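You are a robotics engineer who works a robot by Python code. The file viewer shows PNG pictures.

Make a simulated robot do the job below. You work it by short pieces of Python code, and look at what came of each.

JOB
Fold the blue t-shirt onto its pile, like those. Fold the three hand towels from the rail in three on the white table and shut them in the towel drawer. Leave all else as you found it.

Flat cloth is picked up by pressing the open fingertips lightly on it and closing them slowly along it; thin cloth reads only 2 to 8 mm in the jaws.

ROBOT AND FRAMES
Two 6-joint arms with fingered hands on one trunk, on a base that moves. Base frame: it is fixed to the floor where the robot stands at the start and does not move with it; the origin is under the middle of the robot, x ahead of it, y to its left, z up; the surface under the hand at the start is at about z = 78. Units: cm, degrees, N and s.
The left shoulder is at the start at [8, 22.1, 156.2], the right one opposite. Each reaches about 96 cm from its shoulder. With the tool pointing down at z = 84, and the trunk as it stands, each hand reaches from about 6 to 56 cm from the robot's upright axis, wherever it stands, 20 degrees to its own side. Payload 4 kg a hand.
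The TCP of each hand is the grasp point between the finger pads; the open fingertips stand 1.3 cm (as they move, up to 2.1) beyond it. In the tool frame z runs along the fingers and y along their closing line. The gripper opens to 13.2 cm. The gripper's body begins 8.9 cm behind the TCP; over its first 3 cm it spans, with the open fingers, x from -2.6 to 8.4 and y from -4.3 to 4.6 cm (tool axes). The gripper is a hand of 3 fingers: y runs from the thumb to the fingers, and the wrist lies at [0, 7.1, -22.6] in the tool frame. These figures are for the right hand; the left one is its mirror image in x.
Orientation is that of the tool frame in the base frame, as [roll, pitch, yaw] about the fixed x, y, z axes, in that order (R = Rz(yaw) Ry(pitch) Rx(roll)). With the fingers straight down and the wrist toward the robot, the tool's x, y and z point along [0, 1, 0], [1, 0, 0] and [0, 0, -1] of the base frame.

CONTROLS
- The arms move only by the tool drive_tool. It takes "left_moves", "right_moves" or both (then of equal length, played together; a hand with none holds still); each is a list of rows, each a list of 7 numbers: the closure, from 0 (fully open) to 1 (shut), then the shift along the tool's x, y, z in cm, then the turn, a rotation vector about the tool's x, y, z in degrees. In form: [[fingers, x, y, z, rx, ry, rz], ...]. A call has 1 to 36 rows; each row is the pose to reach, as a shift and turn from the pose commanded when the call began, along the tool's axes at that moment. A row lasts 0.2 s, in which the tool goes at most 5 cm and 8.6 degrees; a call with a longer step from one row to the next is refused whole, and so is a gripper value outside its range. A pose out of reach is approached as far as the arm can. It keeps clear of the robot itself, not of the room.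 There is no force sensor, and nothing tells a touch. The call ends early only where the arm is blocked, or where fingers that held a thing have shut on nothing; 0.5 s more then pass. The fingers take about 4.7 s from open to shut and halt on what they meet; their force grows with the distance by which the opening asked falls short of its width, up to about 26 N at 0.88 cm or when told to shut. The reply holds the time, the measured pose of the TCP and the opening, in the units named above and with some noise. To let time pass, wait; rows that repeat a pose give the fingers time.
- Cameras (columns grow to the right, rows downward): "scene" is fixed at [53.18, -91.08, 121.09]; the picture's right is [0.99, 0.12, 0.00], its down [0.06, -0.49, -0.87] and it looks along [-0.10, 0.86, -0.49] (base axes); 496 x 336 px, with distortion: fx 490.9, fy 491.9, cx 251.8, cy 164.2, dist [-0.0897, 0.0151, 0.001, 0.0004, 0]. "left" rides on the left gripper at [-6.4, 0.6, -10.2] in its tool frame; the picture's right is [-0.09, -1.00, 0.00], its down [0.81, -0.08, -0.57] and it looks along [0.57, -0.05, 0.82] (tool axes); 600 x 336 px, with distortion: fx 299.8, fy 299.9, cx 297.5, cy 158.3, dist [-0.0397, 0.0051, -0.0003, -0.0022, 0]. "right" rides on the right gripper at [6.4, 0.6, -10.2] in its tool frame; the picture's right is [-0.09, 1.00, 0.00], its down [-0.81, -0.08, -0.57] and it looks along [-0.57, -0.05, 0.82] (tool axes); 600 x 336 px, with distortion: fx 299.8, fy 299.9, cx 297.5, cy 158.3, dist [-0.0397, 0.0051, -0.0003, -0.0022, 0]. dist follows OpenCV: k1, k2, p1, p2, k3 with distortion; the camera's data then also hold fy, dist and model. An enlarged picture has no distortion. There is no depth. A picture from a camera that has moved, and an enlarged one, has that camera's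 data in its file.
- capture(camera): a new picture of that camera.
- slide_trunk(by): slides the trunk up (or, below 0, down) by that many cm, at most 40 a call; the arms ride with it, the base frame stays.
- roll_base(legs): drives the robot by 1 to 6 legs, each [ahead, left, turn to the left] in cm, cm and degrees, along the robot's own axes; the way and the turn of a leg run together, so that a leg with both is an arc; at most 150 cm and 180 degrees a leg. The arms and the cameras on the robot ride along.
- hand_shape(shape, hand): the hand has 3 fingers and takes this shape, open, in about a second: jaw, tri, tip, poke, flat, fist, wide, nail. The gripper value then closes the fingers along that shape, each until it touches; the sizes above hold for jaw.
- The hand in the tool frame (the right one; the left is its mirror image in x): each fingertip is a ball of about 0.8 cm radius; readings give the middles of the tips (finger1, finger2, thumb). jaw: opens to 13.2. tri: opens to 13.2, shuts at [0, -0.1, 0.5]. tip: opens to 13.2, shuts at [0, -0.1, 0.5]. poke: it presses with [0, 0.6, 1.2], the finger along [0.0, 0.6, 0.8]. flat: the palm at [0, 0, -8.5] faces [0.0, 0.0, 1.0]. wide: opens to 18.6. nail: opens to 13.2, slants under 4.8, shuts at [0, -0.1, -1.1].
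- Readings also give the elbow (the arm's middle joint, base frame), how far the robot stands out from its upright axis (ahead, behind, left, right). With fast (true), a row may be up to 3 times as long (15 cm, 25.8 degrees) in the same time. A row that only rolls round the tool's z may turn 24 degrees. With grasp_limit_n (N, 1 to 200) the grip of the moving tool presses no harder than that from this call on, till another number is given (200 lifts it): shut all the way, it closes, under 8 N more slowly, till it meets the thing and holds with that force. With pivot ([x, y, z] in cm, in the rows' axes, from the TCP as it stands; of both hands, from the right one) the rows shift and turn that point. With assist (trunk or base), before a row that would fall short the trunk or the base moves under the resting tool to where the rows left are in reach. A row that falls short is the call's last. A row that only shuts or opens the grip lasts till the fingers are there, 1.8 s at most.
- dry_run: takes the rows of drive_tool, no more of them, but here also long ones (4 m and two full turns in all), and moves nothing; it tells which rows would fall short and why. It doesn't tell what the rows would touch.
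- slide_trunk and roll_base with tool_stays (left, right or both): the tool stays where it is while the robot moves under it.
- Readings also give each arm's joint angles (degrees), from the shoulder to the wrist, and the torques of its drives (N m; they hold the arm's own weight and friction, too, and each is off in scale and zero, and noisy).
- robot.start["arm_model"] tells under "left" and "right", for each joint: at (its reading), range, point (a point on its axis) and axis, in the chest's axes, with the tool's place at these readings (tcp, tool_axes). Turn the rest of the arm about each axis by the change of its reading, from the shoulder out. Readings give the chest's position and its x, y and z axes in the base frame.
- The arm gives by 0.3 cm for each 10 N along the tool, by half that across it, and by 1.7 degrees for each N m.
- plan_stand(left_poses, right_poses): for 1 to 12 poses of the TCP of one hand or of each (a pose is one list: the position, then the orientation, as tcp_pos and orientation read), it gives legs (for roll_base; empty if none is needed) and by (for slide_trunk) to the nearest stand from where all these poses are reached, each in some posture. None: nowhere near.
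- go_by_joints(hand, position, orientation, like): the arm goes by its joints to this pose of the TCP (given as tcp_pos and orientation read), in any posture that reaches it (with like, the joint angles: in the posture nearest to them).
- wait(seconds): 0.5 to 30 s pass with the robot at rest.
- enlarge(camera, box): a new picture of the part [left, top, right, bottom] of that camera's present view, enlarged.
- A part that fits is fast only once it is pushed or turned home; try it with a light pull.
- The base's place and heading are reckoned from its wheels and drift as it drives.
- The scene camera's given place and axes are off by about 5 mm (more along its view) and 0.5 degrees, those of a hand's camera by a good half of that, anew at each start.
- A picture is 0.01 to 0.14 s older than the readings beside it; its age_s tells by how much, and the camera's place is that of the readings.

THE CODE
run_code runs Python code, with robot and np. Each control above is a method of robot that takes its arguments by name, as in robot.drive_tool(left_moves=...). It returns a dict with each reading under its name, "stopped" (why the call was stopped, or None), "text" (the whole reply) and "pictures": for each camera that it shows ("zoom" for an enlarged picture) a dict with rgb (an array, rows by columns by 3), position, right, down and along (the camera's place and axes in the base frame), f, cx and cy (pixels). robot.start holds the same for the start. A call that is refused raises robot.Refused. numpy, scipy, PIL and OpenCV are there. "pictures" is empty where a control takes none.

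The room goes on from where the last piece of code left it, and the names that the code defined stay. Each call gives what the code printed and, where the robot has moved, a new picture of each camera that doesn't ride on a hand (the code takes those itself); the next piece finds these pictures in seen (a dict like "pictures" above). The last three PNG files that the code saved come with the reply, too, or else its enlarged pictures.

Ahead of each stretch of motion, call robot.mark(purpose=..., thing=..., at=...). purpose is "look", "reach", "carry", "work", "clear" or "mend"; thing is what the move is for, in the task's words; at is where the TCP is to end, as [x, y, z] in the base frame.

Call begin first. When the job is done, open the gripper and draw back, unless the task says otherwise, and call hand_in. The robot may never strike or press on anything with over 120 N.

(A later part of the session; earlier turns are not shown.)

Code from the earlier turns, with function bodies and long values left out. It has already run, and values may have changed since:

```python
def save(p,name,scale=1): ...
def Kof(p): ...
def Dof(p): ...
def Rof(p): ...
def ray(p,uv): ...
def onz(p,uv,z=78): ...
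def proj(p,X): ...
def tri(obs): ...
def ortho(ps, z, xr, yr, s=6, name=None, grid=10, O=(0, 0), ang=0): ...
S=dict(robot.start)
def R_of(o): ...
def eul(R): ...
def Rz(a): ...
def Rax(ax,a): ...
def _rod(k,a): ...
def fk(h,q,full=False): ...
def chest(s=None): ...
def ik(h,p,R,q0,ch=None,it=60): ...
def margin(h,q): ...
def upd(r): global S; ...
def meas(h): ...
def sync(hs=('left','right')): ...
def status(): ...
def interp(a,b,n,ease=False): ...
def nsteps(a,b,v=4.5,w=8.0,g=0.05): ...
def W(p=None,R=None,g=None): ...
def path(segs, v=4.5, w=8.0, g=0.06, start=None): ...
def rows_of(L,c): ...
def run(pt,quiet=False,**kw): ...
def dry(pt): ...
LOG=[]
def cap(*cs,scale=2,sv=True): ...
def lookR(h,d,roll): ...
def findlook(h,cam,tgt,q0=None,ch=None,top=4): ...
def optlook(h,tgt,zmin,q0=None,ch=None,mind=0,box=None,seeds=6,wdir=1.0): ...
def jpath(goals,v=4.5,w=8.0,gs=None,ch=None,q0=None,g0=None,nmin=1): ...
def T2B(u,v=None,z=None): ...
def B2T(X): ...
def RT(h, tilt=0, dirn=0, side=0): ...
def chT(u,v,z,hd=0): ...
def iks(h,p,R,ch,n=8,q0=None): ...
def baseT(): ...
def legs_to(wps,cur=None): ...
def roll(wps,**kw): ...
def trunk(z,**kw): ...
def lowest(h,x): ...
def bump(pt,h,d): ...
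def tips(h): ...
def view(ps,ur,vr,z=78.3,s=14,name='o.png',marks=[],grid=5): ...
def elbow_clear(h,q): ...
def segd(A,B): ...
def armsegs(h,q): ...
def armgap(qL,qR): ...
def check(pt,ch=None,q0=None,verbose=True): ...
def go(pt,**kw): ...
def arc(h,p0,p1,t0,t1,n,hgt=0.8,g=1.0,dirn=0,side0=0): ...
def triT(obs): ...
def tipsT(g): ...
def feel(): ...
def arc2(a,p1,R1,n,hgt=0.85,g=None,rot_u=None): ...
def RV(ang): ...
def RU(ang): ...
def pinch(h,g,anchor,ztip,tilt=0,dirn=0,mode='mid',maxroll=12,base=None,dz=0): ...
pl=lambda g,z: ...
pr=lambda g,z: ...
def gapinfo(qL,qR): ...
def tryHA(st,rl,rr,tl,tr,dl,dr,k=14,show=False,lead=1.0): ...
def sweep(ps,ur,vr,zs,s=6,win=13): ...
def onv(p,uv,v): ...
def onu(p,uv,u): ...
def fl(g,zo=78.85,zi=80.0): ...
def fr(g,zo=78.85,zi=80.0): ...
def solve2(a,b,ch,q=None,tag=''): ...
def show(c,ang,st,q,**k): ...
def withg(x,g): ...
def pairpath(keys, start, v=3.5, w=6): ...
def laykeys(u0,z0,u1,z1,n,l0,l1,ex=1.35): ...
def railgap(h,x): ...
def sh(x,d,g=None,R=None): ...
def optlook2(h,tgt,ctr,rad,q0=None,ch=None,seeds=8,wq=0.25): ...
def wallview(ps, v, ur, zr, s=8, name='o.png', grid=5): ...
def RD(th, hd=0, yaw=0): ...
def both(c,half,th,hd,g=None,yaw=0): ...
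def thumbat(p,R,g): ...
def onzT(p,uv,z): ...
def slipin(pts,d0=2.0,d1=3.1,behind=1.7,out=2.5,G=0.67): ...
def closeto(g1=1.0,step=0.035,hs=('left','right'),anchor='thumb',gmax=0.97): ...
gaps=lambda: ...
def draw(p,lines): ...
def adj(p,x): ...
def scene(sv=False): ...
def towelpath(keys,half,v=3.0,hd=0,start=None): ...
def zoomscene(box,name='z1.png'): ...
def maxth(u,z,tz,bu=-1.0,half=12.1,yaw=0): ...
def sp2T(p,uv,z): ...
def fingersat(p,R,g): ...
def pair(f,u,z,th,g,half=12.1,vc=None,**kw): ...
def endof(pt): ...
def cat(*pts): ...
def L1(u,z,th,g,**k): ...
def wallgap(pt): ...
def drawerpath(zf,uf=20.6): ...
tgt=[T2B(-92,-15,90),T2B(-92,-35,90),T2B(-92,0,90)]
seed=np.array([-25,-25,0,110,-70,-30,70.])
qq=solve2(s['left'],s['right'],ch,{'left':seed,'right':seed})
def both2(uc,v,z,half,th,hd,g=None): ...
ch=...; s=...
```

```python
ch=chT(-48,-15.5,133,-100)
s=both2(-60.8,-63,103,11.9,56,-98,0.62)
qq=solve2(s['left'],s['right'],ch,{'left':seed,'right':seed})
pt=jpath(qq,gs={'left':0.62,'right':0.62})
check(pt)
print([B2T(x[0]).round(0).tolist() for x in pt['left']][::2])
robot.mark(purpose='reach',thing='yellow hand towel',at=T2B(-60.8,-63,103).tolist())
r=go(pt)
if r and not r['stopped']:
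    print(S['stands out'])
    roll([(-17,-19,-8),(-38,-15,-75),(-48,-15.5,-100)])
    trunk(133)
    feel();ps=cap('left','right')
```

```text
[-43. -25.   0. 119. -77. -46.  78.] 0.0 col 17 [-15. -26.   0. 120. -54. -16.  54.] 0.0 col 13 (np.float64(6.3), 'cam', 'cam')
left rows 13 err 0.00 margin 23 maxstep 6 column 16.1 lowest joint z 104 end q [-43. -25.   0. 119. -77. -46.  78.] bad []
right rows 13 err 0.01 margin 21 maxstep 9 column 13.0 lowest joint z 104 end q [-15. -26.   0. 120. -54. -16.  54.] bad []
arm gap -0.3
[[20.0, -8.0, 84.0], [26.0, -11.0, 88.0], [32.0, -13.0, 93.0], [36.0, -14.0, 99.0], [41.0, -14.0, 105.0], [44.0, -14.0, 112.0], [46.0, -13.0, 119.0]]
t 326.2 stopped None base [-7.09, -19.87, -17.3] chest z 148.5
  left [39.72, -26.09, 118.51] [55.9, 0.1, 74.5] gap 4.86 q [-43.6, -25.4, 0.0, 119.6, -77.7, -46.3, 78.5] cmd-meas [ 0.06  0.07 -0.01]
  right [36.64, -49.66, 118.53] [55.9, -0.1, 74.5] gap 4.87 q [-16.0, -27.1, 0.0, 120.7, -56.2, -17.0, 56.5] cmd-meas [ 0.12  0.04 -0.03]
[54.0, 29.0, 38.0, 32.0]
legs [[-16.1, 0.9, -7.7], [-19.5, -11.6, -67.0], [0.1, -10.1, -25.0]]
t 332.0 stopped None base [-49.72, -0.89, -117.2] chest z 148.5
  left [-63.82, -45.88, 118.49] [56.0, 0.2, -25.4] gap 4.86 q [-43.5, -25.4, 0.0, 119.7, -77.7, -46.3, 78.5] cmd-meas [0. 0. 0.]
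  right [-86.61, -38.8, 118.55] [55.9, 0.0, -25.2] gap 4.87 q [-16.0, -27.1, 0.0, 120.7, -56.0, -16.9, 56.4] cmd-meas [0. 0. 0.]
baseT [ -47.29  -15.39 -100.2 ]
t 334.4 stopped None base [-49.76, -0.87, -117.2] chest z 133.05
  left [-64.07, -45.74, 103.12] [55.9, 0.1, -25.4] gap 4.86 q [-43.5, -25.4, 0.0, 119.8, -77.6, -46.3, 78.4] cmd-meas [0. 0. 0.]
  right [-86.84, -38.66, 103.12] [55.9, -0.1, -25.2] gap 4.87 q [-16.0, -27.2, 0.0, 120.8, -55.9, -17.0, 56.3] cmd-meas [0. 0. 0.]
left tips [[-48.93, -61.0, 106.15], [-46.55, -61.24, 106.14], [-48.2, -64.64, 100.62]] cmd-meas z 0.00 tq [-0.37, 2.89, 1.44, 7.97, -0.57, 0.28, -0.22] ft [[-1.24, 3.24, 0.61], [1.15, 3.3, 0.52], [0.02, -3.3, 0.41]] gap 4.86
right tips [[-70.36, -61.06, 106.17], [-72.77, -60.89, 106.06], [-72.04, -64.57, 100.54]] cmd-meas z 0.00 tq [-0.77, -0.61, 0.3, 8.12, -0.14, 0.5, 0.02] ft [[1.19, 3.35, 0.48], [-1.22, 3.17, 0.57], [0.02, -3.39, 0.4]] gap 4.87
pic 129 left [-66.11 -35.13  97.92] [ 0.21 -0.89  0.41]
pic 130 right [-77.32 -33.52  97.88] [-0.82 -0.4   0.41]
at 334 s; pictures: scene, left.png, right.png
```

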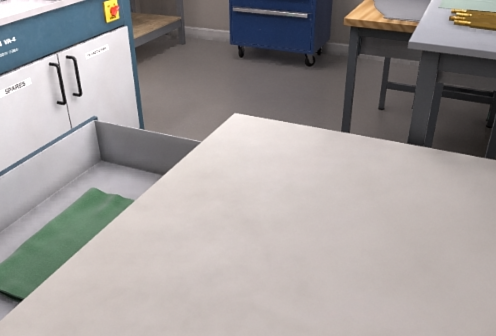

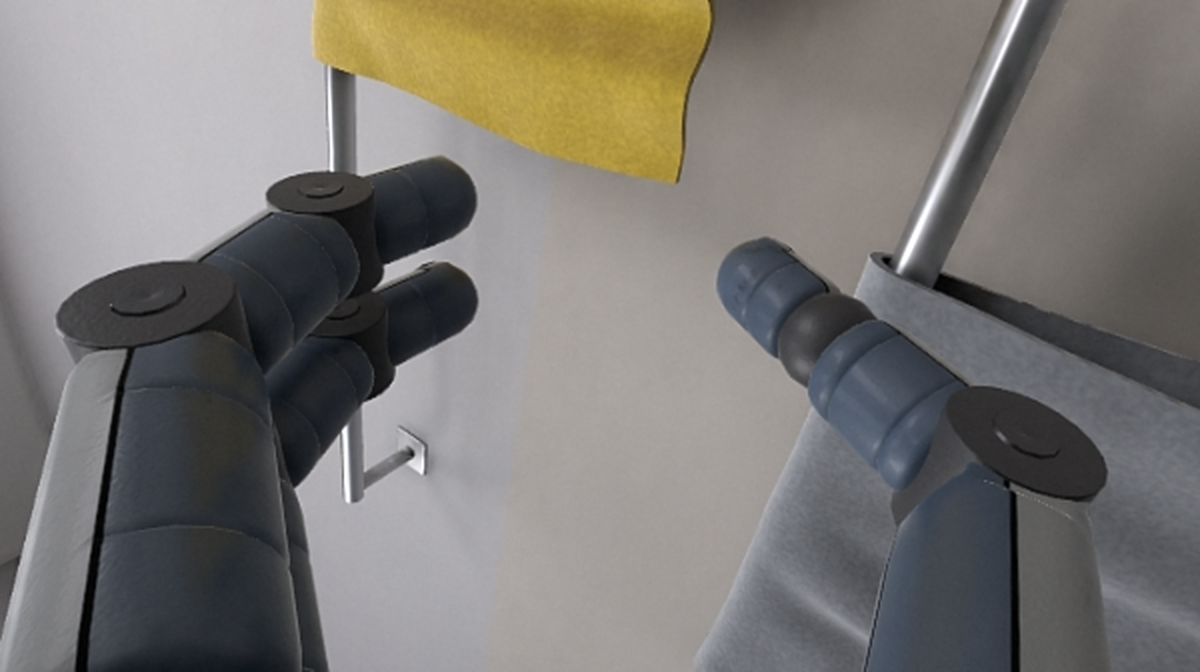

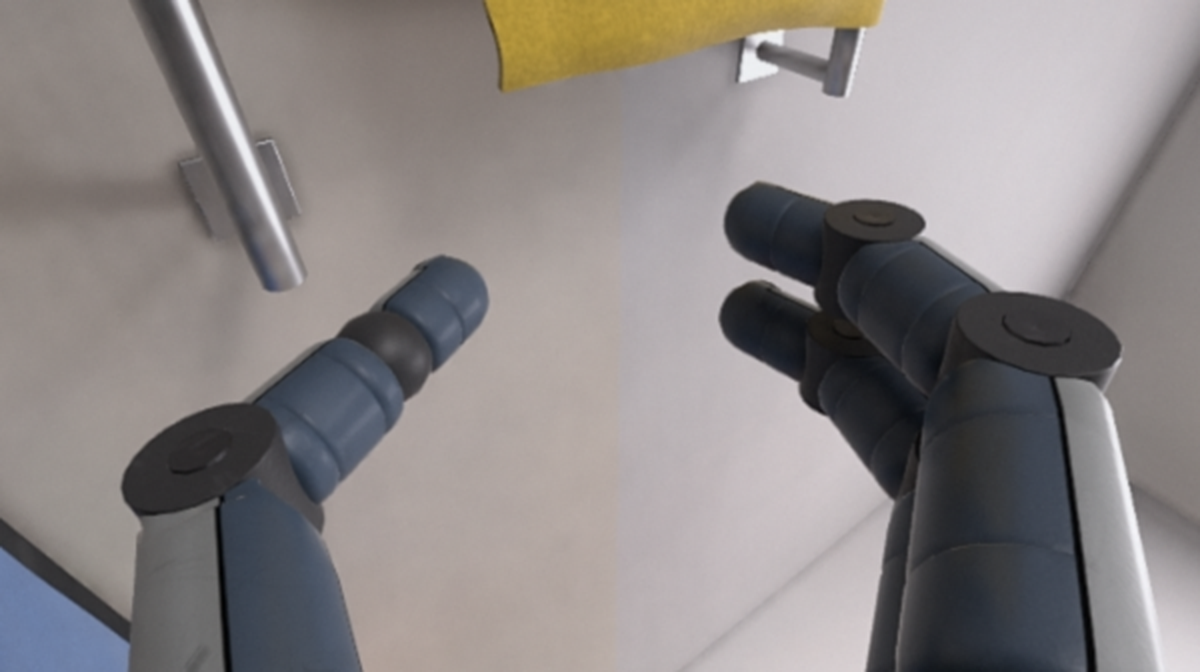

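```python
pA=ps
HD=-98
pt=path([{'left':thumbat((-49.2,-73.0,105.0),RD(54,HD),0.67),'right':thumbat((-72.3,-73.0,105.0),RD(54,HD),0.67)}],v=3.5)
res=check(pt)
if res['gap']>2:
    go(pt);ps=cap('left','right')
```

```text
left rows 3 err 0.00 margin 28 maxstep 6 column 16.0 lowest joint z 96 end q [-31. -14.   0. 117. -65. -37.  62.] bad []
right rows 3 err 0.01 margin 28 maxstep 12 column 12.8 lowest joint z 96 end q [-13. -13.   0. 116. -33. -20.  32.] bad []
arm gap 5.6
t 335.6 stopped None base [-49.76, -0.87, -117.2] chest z 133.05
  left [-67.45, -53.55, 107.15] [54.0, 0.1, -25.2] gap 4.3 q [-30.6, -14.6, 0.0, 117.4, -64.8, -36.3, 62.3] cmd-meas [-0.06  0.02  0.1 ]
  right [-89.62, -46.79, 107.19] [53.9, -0.1, -24.8] gap 4.46 q [-13.3, -13.2, 0.0, 116.2, -33.6, -20.1, 32.8] cmd-meas [0.02 0.01 0.06]
pic 131 left [-69.61 -43.11 101.67] [ 0.22 -0.87  0.44]
pic 132 right [-80.21 -41.75 101.65] [-0.81 -0.39  0.44]
at 336 s; pictures: scene, left.png, right.png
```

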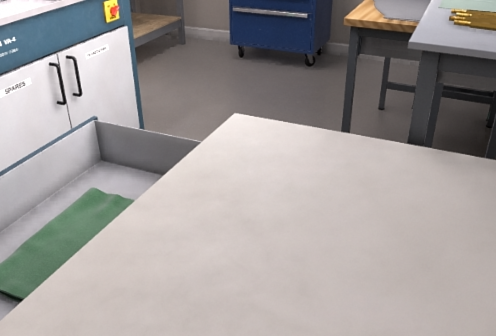

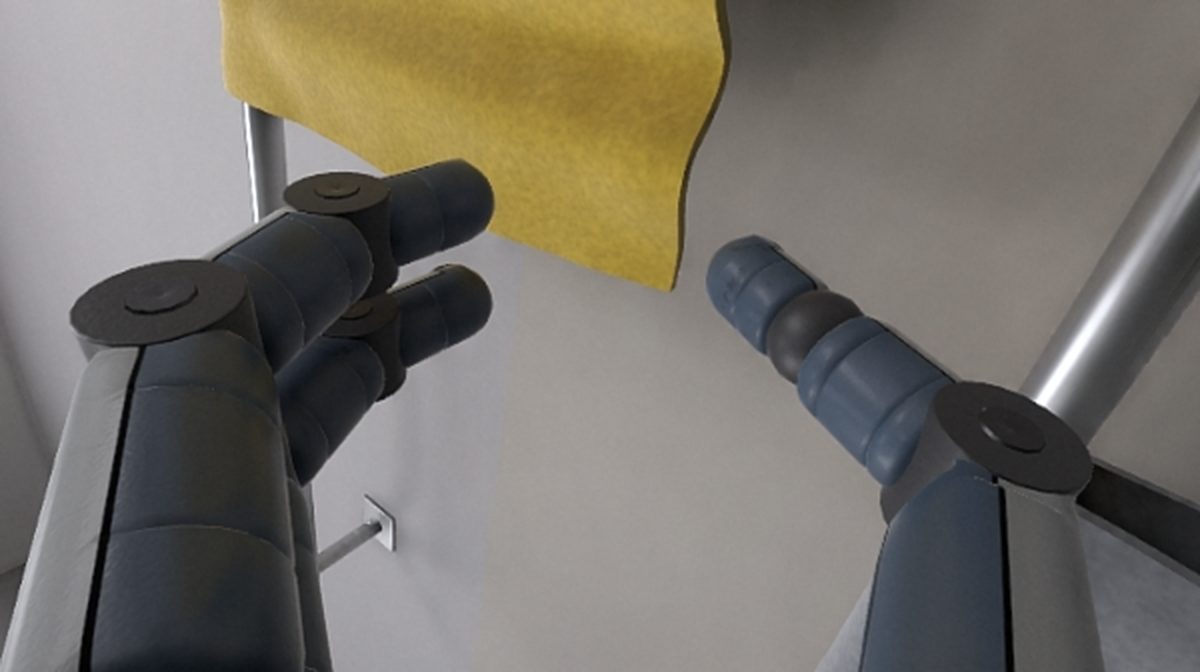

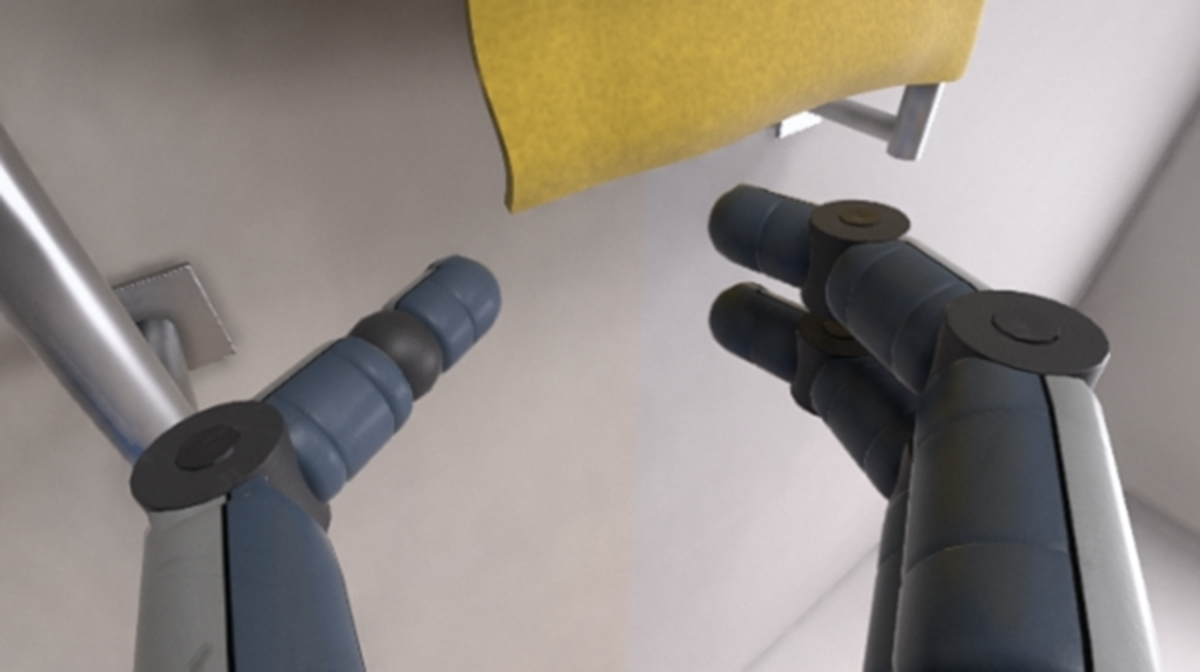

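```python
print('L',triT([(pA[0],(676/2,183/2)),(ps[0],(671/2,291/2))]))
print('R',triT([(pA[1],(503/2,92/2)),(ps[1],(513/2,212/2))]))
# lower edge by curve matching: for points on the edge in the near picture find the depth that falls on the edge in the far one
def edgepts(p,col):
    im=p['rgb'].astype(int);m=col(im);return m
yel=lambda im:(im[...,0]-im[...,2]>35)&(im[...,1]-im[...,2]>25)
def lower_edge(p,side,col):
    m=col(p['rgb'].astype(int));pts=[]
    for y in range(m.shape[0]):
        xs=np.where(m[y])[0]
        if len(xs)>5: pts.append((xs.max() if side=='left' else xs.min(),y))
    return np.array(pts,float)
def edge3d(pn,pf,side,col,ymax_n,ymax_f,vr=(-83,-73)):
    en=lower_edge(pn,side,col);ef=lower_edge(pf,side,col);en=en[en[:,1]<ymax_n];ef=ef[ef[:,1]<ymax_f]
    for uv in en[::-10]:
        best=[]
        for v in np.arange(vr[0],vr[1],0.1):
            X=np.array(onv(pn,uv,v)).reshape(3);q=proj(pf,T2B(X)[None])[0]
            best.append((np.min(np.linalg.norm(ef-q,axis=1)),X))
        e,X=min(best,key=lambda t:t[0]);print(side,uv,X.round(1),'%.1f'%e)
edge3d(ps[0],pA[0],'left',yel,144,90);edge3d(ps[1],pA[1],'right',yel,104,44)
```

```text
L (array([-46.5 , -77.15, 108.07]), array([0.01, 0.01]))
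R (array([-73.46, -76.61, 108.35]), array([0.04, 0.04]))
left [336. 143.] [-48.1 -74.  106.8] 0.1
left [338. 133.] [-45.8 -80.8 109.7] 0.1
left [340. 123.] [-48.1 -76.8 108. ] 0.1
left [340. 113.] [-48.8 -76.4 108. ] 0.1
left [340. 103.] [-49.9 -74.6 107.4] 0.1
left [341.  93.] [-50.5 -74.  107.2] 0.1
left [343.  83.] [-50.8 -74.8 107.6] 0.3
left [347.  73.] [-50.6 -78.  108.9] 0.1
left [351.  63.] [-50.8 -80.9 110.1] 0.1
left [356.  53.] [-51.8 -78.3 108.8] 0.1
left [360.  43.] [-52.  -82.  110.3] 0.0
left [362.  33.] [-53.2 -73.3 106.6] 0.2
left [362.  23.] [-53.5 -74.4 107.2] 0.4
left [360.  13.] [-53.8 -79.9 109.9] 2.1
left [359.   3.] [-54.4 -83.  111.5] 7.3
right [254. 103.] [-72.6 -75.6 107.8] 0.1
right [255.  93.] [-71.5 -74.8 107.5] 0.1
right [254.  83.] [-71.1 -74.9 107.5] 0.3
right [251.  73.] [-72.1 -77.8 108.9] 0.2
right [248.  63.] [-72.4 -79.8 109.8] 0.1
right [245.  53.] [-72.3 -81.  110.3] 0.2
right [241.  43.] [-71.3 -80.3 109.7] 0.1
right [238.  33.] [-71.6 -83.  110.9] 0.5
right [236.  23.] [-70.9 -83.  110.8] 8.5
right [234.  13.] [-70.3 -83.  110.8] 16.3
right [233.   3.] [-69.7 -83.  110.8] 24.0
at 336 s; pictures: none, as the robot has not moved
```

```python
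pB=ps
pt=path([{'left':thumbat((-49.1,-78.6,106.5),RD(52,HD),0.67),'right':thumbat((-71.2,-78.2,106.7),RD(52,HD),0.67)}],v=2.0)
res=check(pt)
if res['gap']>2:
    go(pt);ps=cap('left','right')
```

```text
left rows 3 err 0.00 margin 32 maxstep 3 column 16.0 lowest joint z 95 end q [-24.  -7.   0. 111. -60. -31.  57.] bad []
right rows 3 err 0.00 margin 33 maxstep 3 column 15.5 lowest joint z 95 end q [-14.  -4.   0. 109. -36. -21.  35.] bad []
arm gap 4.5
t 336.9 stopped None base [-49.76, -0.87, -117.2] chest z 133.05
  left [-69.02, -58.9, 108.55] [52.0, -0.1, -25.1] gap 4.48 q [-24.0, -7.4, 0.0, 111.9, -59.7, -30.6, 56.7] cmd-meas [0.   0.05 0.12]
  right [-90.0, -52.05, 108.76] [52.1, 0.1, -24.8] gap 4.48 q [-14.7, -4.7, 0.0, 109.7, -36.9, -21.0, 35.4] cmd-meas [-0.04  0.05  0.11]
pic 133 left [-71.26 -48.65 102.73] [ 0.23 -0.86  0.46]
pic 134 right [-80.67 -47.18 102.93] [-0.8  -0.37  0.46]
at 337 s; pictures: scene, left.png, right.png
```

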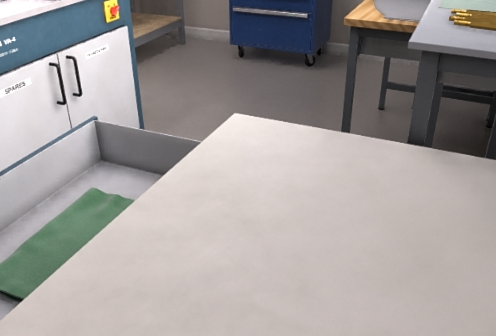

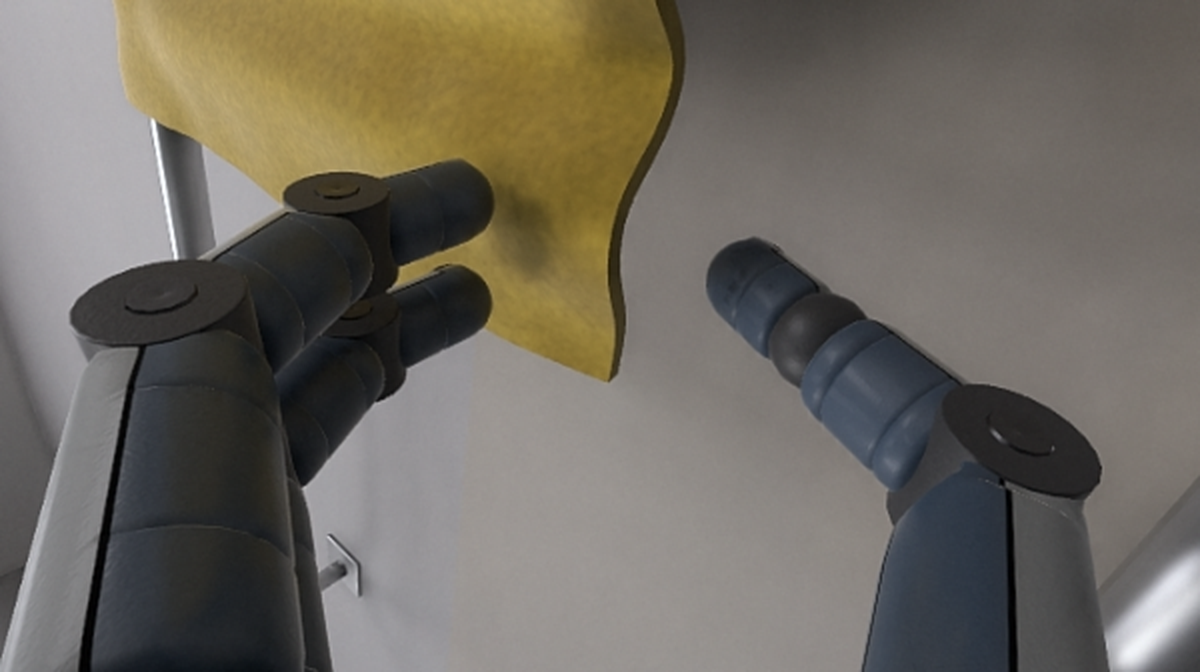

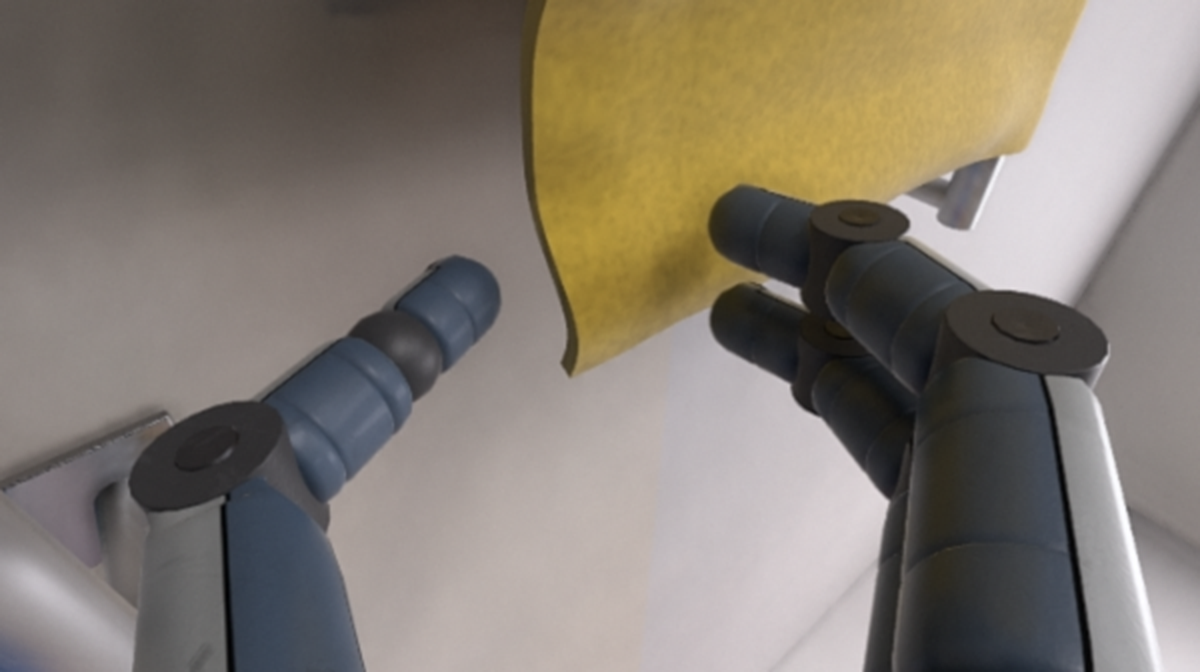

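```python
print('L',triT([(pA[0],(676/2,183/2)),(pB[0],(671/2,291/2)),(ps[0],(608/2,381/2))]),triT([(pB[0],(671/2,291/2)),(ps[0],(608/2,381/2))]))
print('R',triT([(pA[1],(503/2,92/2)),(pB[1],(513/2,212/2)),(ps[1],(571/2,376/2))]),triT([(pB[1],(513/2,212/2)),(ps[1],(571/2,376/2))]))
for uv in [(615,330),(609,270),(622,205),(660,130),(672,60)]: print('L edge',[np.array(onv(ps[0],np.array(uv)/2,v)).round(1).tolist() for v in (-77,-77.7,-78.4)])
for uv in [(578,330),(556,265),(535,190),(535,60)]: print('R edge',[np.array(onv(ps[1],np.array(uv)/2,v)).round(1).tolist() for v in (-76.6,-77.3,-78)])
```

```text
L (array([-46.54, -77.02, 108.02]), array([0.02, 0.02, 0.01])) (array([-46.59, -76.95, 108.  ]), array([0.01, 0.01]))
R (array([-73.4 , -76.48, 108.28]), array([0.03, 0.05, 0.01])) (array([-73.35, -76.43, 108.27]), array([0.03, 0.03]))
L edge [[[-47.8, -77.0, 108.1]], [[-47.4, -77.7, 108.5]], [[-46.9, -78.4, 108.9]]]
L edge [[[-49.0, -77.0, 108.6]], [[-48.7, -77.7, 109.0]], [[-48.3, -78.4, 109.4]]]
L edge [[[-50.4, -77.0, 108.6]], [[-50.2, -77.7, 109.0]], [[-49.9, -78.4, 109.4]]]
L edge [[[-52.0, -77.0, 108.1]], [[-51.8, -77.7, 108.5]], [[-51.7, -78.4, 108.9]]]
L edge [[[-53.2, -77.0, 108.2]], [[-53.1, -77.7, 108.6]], [[-53.0, -78.4, 109.0]]]
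R edge [[[-72.3, -76.6, 108.6]], [[-73.0, -77.3, 109.1]], [[-73.8, -78.0, 109.6]]]
R edge [[[-70.3, -76.6, 108.1]], [[-70.9, -77.3, 108.6]], [[-71.5, -78.0, 109.0]]]
R edge [[[-68.5, -76.6, 107.8]], [[-69.0, -77.3, 108.2]], [[-69.4, -78.0, 108.7]]]
R edge [[[-66.4, -76.6, 108.0]], [[-66.6, -77.3, 108.4]], [[-66.9, -78.0, 108.9]]]
at 337 s; pictures: none, as the robot has not moved
```

```python
def LR(l,r,th,g,hd=None,**k):
    hd=HD if hd is None else hd
    return dict({'left':thumbat(l,RD(th,hd),g),'right':thumbat(r,RD(th,hd),g)},**k)
pt=path([LR((-49.1,-78.0,109.5),(-70.9,-78.3,109.6),49,0.67,n=4),LR((-49.1,-75.8,110.4),(-70.9,-76.0,110.5),46,0.67,n=3),LR((-49.1,-73.6,111.4),(-70.9,-73.6,111.5),44,0.67,n=3)])
res=check(pt)
if res['gap']>2:
    go(pt);ps=cap('left','right')
```

```text
left rows 10 err 0.02 margin 29 maxstep 3 column 16.1 lowest joint z 95 end q [-29. -11.   0. 118. -73. -32.  67.] bad []
right rows 10 err 0.02 margin 31 maxstep 3 column 15.8 lowest joint z 95 end q [-15.  -9.   0. 116. -50. -17.  47.] bad []
arm gap 4.3
t 340.1 stopped None base [-49.76, -0.87, -117.2] chest z 133.05
  left [-67.33, -53.78, 113.15] [44.1, 0.2, -25.1] gap 4.48 q [-28.6, -11.8, 0.0, 118.8, -73.5, -32.0, 67.5] cmd-meas [-0.11 -0.03  0.1 ]
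  right [-88.26, -47.48, 113.24] [44.1, -0.1, -24.9] gap 4.48 q [-15.5, -9.6, 0.0, 116.9, -50.5, -17.2, 47.8] cmd-meas [-0.03  0.04  0.11]
pic 135 left [-69.98 -44.31 106.3 ] [ 0.26 -0.79  0.55]
pic 136 right [-79.3  -43.43 106.32] [-0.78 -0.31  0.55]
at 340 s; pictures: scene, left.png, right.png
```

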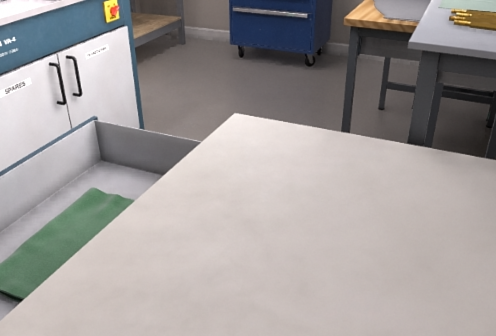

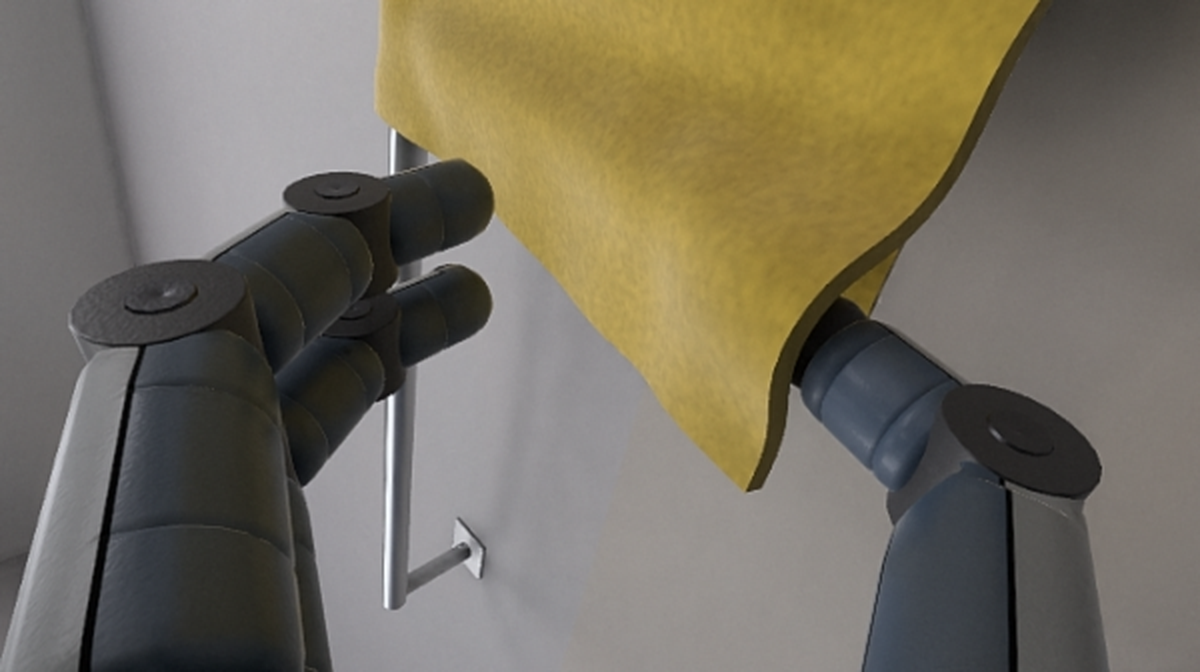

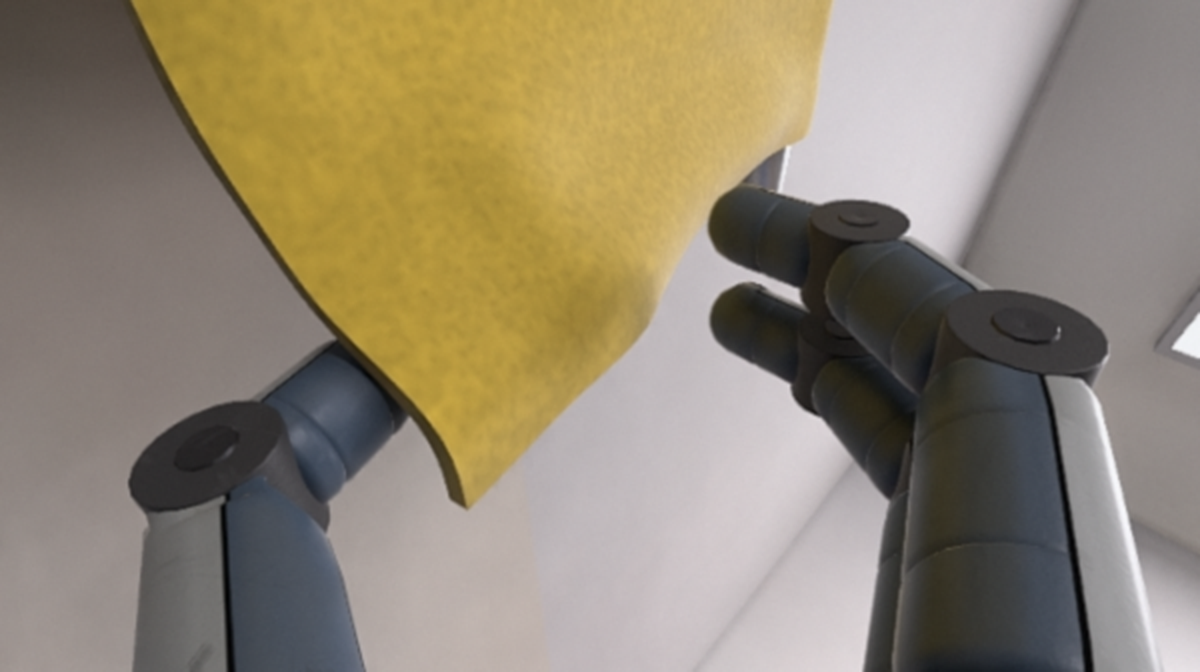

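```python
pt=closeto()
pt={h:v+[v[-1]]*2 for h,v in pt.items()}
go(pt);feel();ps=cap('left','right')
```

```text
t 343.4 stopped None base [-49.76, -0.87, -117.2] chest z 133.05
  left [-67.96, -55.11, 111.77] [44.1, 0.2, -25.1] gap 0.66 q [-27.3, -10.2, 0.0, 115.0, -76.1, -30.2, 70.9] cmd-meas [-0.08  0.    0.1 ]
  right [-88.86, -48.69, 111.95] [44.1, -0.1, -24.9] gap 1.28 q [-14.9, -7.9, 0.0, 113.2, -54.8, -15.5, 52.5] cmd-meas [-0.03 -0.04  0.02]
left tips [[-50.0, -72.22, 112.43], [-47.64, -72.51, 112.38], [-48.94, -73.03, 111.43]] cmd-meas z 0.10 tq [-0.13, 7.41, 1.2, 8.61, -0.38, 0.51, -0.18] ft [[-1.16, 0.59, 0.34], [1.21, 0.6, 0.28], [0.0, -0.57, 0.08]] gap 0.66
right tips [[-69.53, -72.38, 112.59], [-71.88, -71.88, 112.87], [-70.76, -73.12, 111.53]] cmd-meas z 0.02 tq [-0.42, 5.91, -0.11, 7.58, -0.17, 0.5, 0.11] ft [[1.18, 0.68, 0.23], [-1.22, 1.0, 0.32], [0.06, -0.71, 0.1]] gap 1.28
pic 137 left [-70.61 -45.65 104.9 ] [ 0.26 -0.79  0.55]
pic 138 right [-79.89 -44.64 105.03] [-0.78 -0.31  0.55]
at 344 s; pictures: scene, left.png, right.png
```

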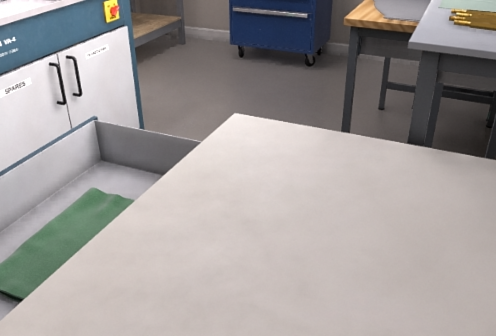

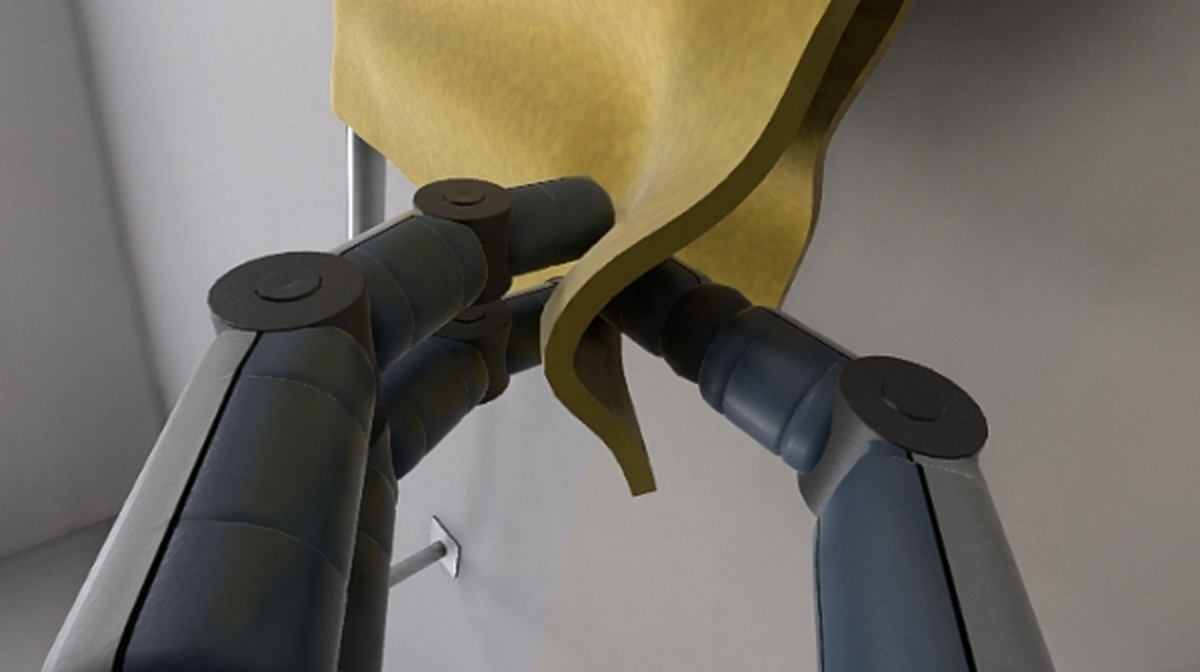

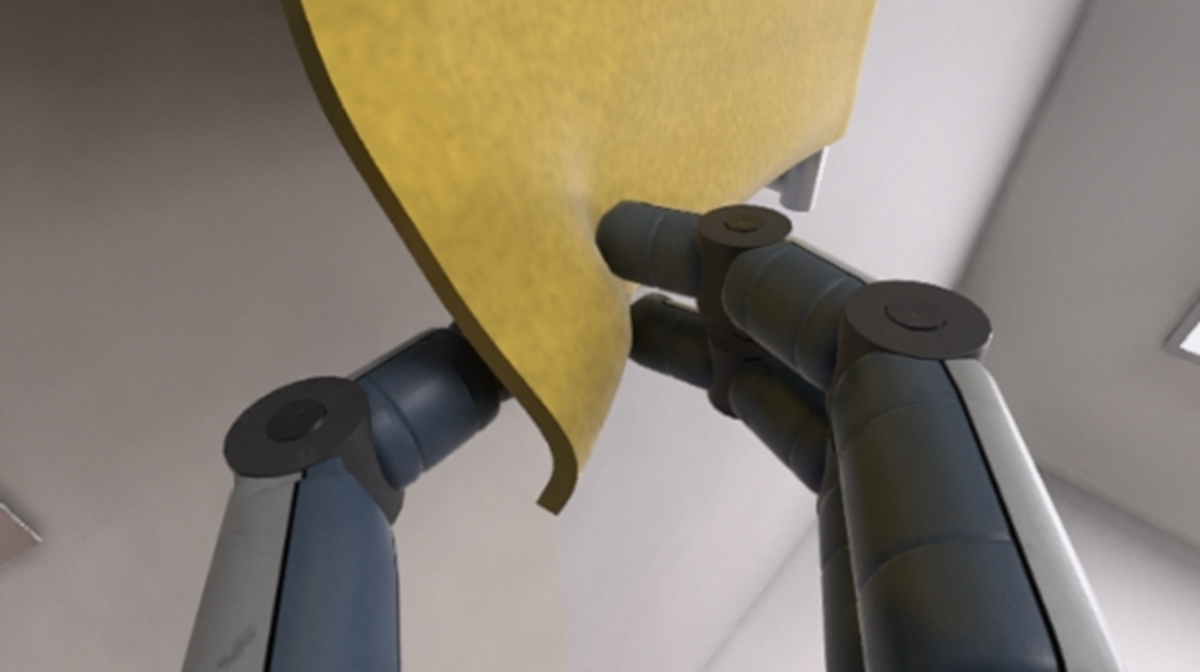

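```python
def ahead(d,z,half,th,g=None):
    b=baseT();a=np.radians(b[2]);return both((b[0]+d*np.cos(a),b[1]+d*np.sin(a),z),half,th,b[2],g)
robot.mark(purpose='carry',thing='yellow hand towel',at=T2B(-56.7,-67,121).tolist())
pt=path([ahead(53,121,11.5,58)],v=2.5)
res=check(pt)
if res['gap']>2:
    go(pt);feel();ps=cap('left','right')
```

```text
left rows 5 err 0.00 margin 5 maxstep 13 column 15.8 lowest joint z 95 end q [-26. -11.   0. 142. -32. -54.  24.] bad []
right rows 5 err 0.02 margin 5 maxstep 13 column 15.2 lowest joint z 95 end q [-25. -12.   0. 142. -31. -54.  24.] bad []
arm gap 4.4
t 345.2 stopped None base [-49.76, -0.87, -117.2] chest z 133.04
  left [-63.7, -53.27, 120.82] [58.1, 0.1, -27.1] gap 0.67 q [-25.5, -12.1, 0.0, 142.6, -31.8, -54.0, 23.9] cmd-meas [-0.06  0.    0.18]
  right [-84.18, -42.78, 120.88] [58.1, -0.1, -27.2] gap 1.26 q [-26.0, -11.9, 0.0, 142.5, -32.4, -54.3, 24.2] cmd-meas [-0.03  0.03  0.12]
left tips [[-46.48, -69.34, 121.5], [-44.14, -69.7, 121.48], [-45.41, -69.93, 120.38]] cmd-meas z 0.18 tq [0.91, 6.22, 1.0, 7.29, -0.16, 0.94, -0.25] ft [[-1.16, 0.59, 0.34], [1.21, 0.6, 0.28], [0.0, -0.57, 0.08]] gap 0.67
right tips [[-66.78, -65.64, 121.5], [-69.15, -65.05, 121.9], [-68.02, -65.99, 120.33]] cmd-meas z 0.12 tq [-0.8, 4.21, 0.12, 7.07, -0.41, 0.82, 0.17] ft [[1.22, 0.58, 0.24], [-1.22, 1.0, 0.32], [0.06, -0.71, 0.1]] gap 1.26
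pic 139 left [-65.3  -42.44 115.96] [ 0.18 -0.9   0.39]
pic 140 right [-74.4  -37.81 115.99] [-0.84 -0.38  0.39]
at 345 s; pictures: scene, left.png, right.png
```

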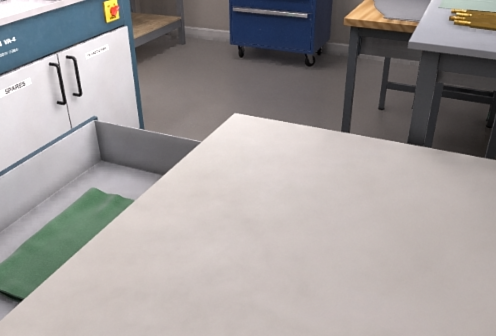

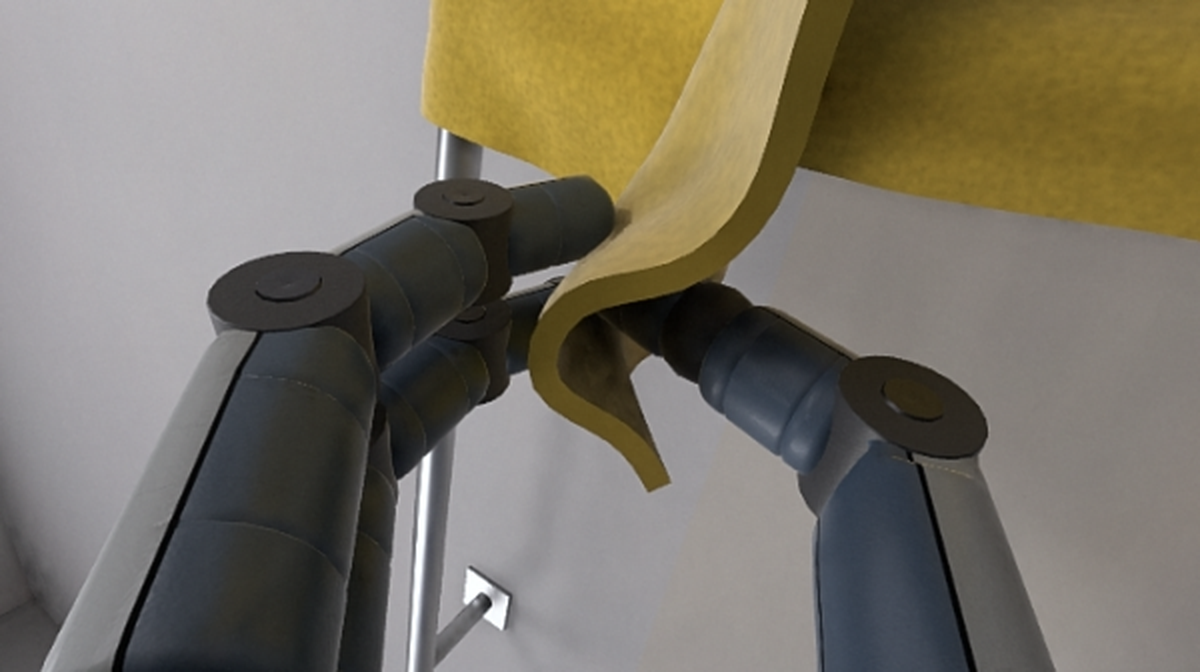

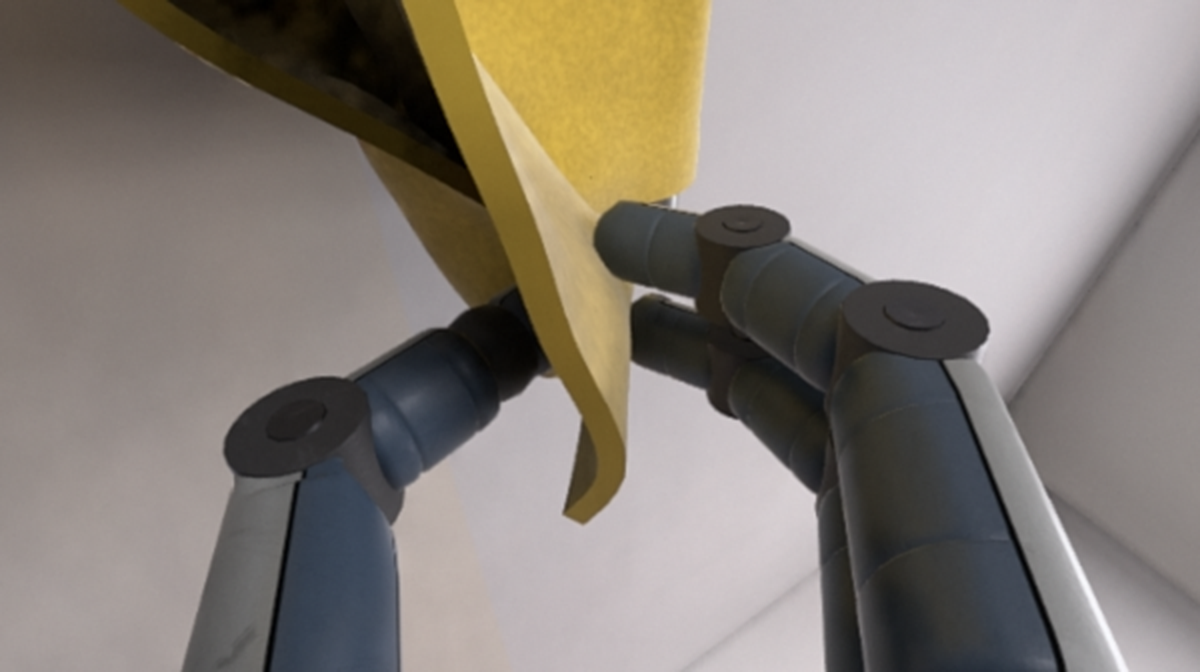

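```python
z2=robot.enlarge(camera='right',box=[170,40,400,280])['pictures']['zoom'];save(z2,'z2.png',2)
```

```text
at 345 s; pictures: z2.png
```

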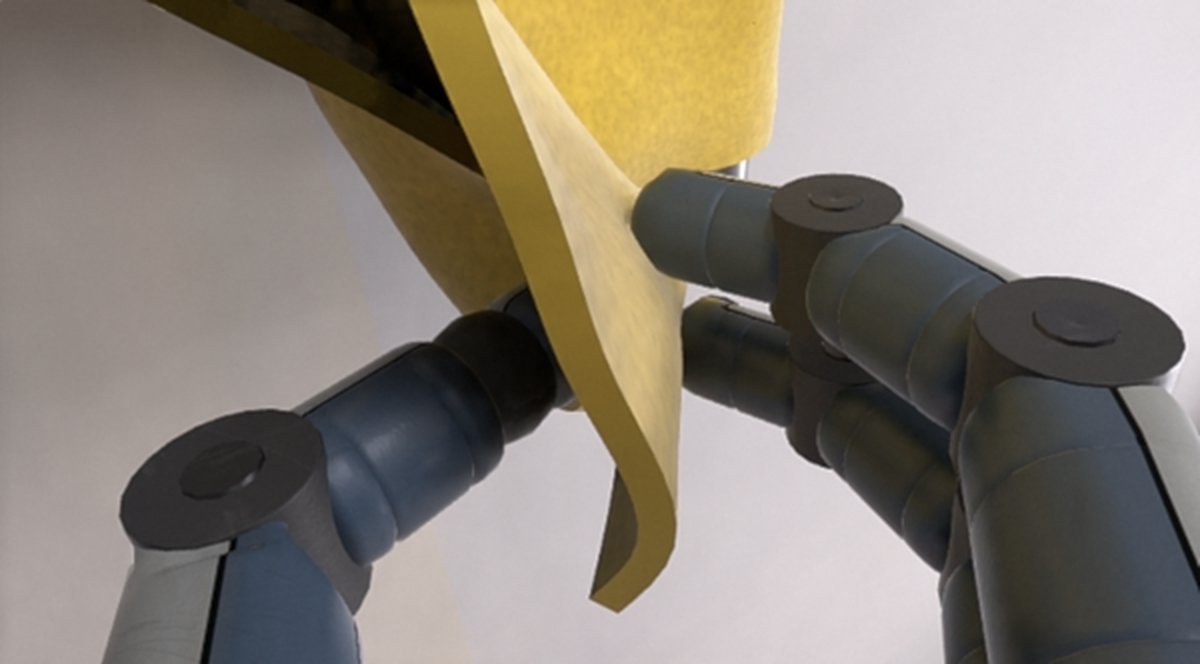

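```python
robot.mark(purpose='mend',thing='yellow hand towel',at=T2B(-60,-72,111).tolist())
pt=path([LR((-48.9,-72.3,111.7),(-70.9,-72.5,111.7),44,1.0)],v=2.5)
res=check(pt)
if res['gap']>2 and go(pt,quiet=True):
    pt=path([{'right':thumbat((-70.9,-72.5,111.7),RD(44,HD),0.76)},{'right':thumbat((-70.9,-72.2,109.9),RD(44,HD),0.7),'n':4}],g=0.05)
    go(pt);feel();ps=cap('left','right')
```

```text
left rows 5 err 0.01 margin 10 maxstep 13 column 15.7 lowest joint z 95 end q [-28. -11.   0. 116. -76. -31.  71.] bad []
right rows 5 err 0.02 margin 10 maxstep 13 column 15.1 lowest joint z 95 end q [-15.  -9.   0. 114. -54. -15.  52.] bad []
arm gap 4.5
t 349.7 stopped None base [-49.76, -0.87, -117.2] chest z 133.05
  left [-67.47, -54.01, 111.91] [44.3, 0.1, -25.1] gap 0.67 q [-28.4, -11.9, 0.0, 116.9, -76.0, -31.3, 70.4] cmd-meas [-0.06 -0.04  0.12]
  right [-87.87, -46.2, 111.59] [44.2, -0.1, -24.9] gap 3.74 q [-15.9, -12.1, 0.0, 116.4, -59.5, -16.0, 57.2] cmd-meas [-0.07 -0.03  0.02]
left tips [[-49.85, -71.03, 112.57], [-47.5, -71.32, 112.53], [-48.8, -71.84, 111.57]] cmd-meas z 0.12 tq [-0.1, 6.97, 0.97, 7.95, -0.33, 0.32, -0.27] ft [[-1.16, 0.59, 0.34], [1.21, 0.6, 0.28], [0.0, -0.57, 0.08]] gap 0.67
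right tips [[-69.11, -68.55, 113.93], [-71.51, -68.17, 113.89], [-70.81, -72.24, 109.78]] cmd-meas z 0.02 tq [-0.84, 4.59, -0.19, 7.51, -0.26, 0.62, 0.09] ft [[1.22, 2.71, 0.63], [-1.21, 2.71, 0.57], [0.04, -2.97, 0.36]] gap 3.74
pic 141 left [-70.08 -44.51 105.05] [ 0.26 -0.8   0.55]
pic 142 right [-78.88 -42.16 104.67] [-0.78 -0.31  0.55]
at 351 s; pictures: scene, left.png, right.png
```

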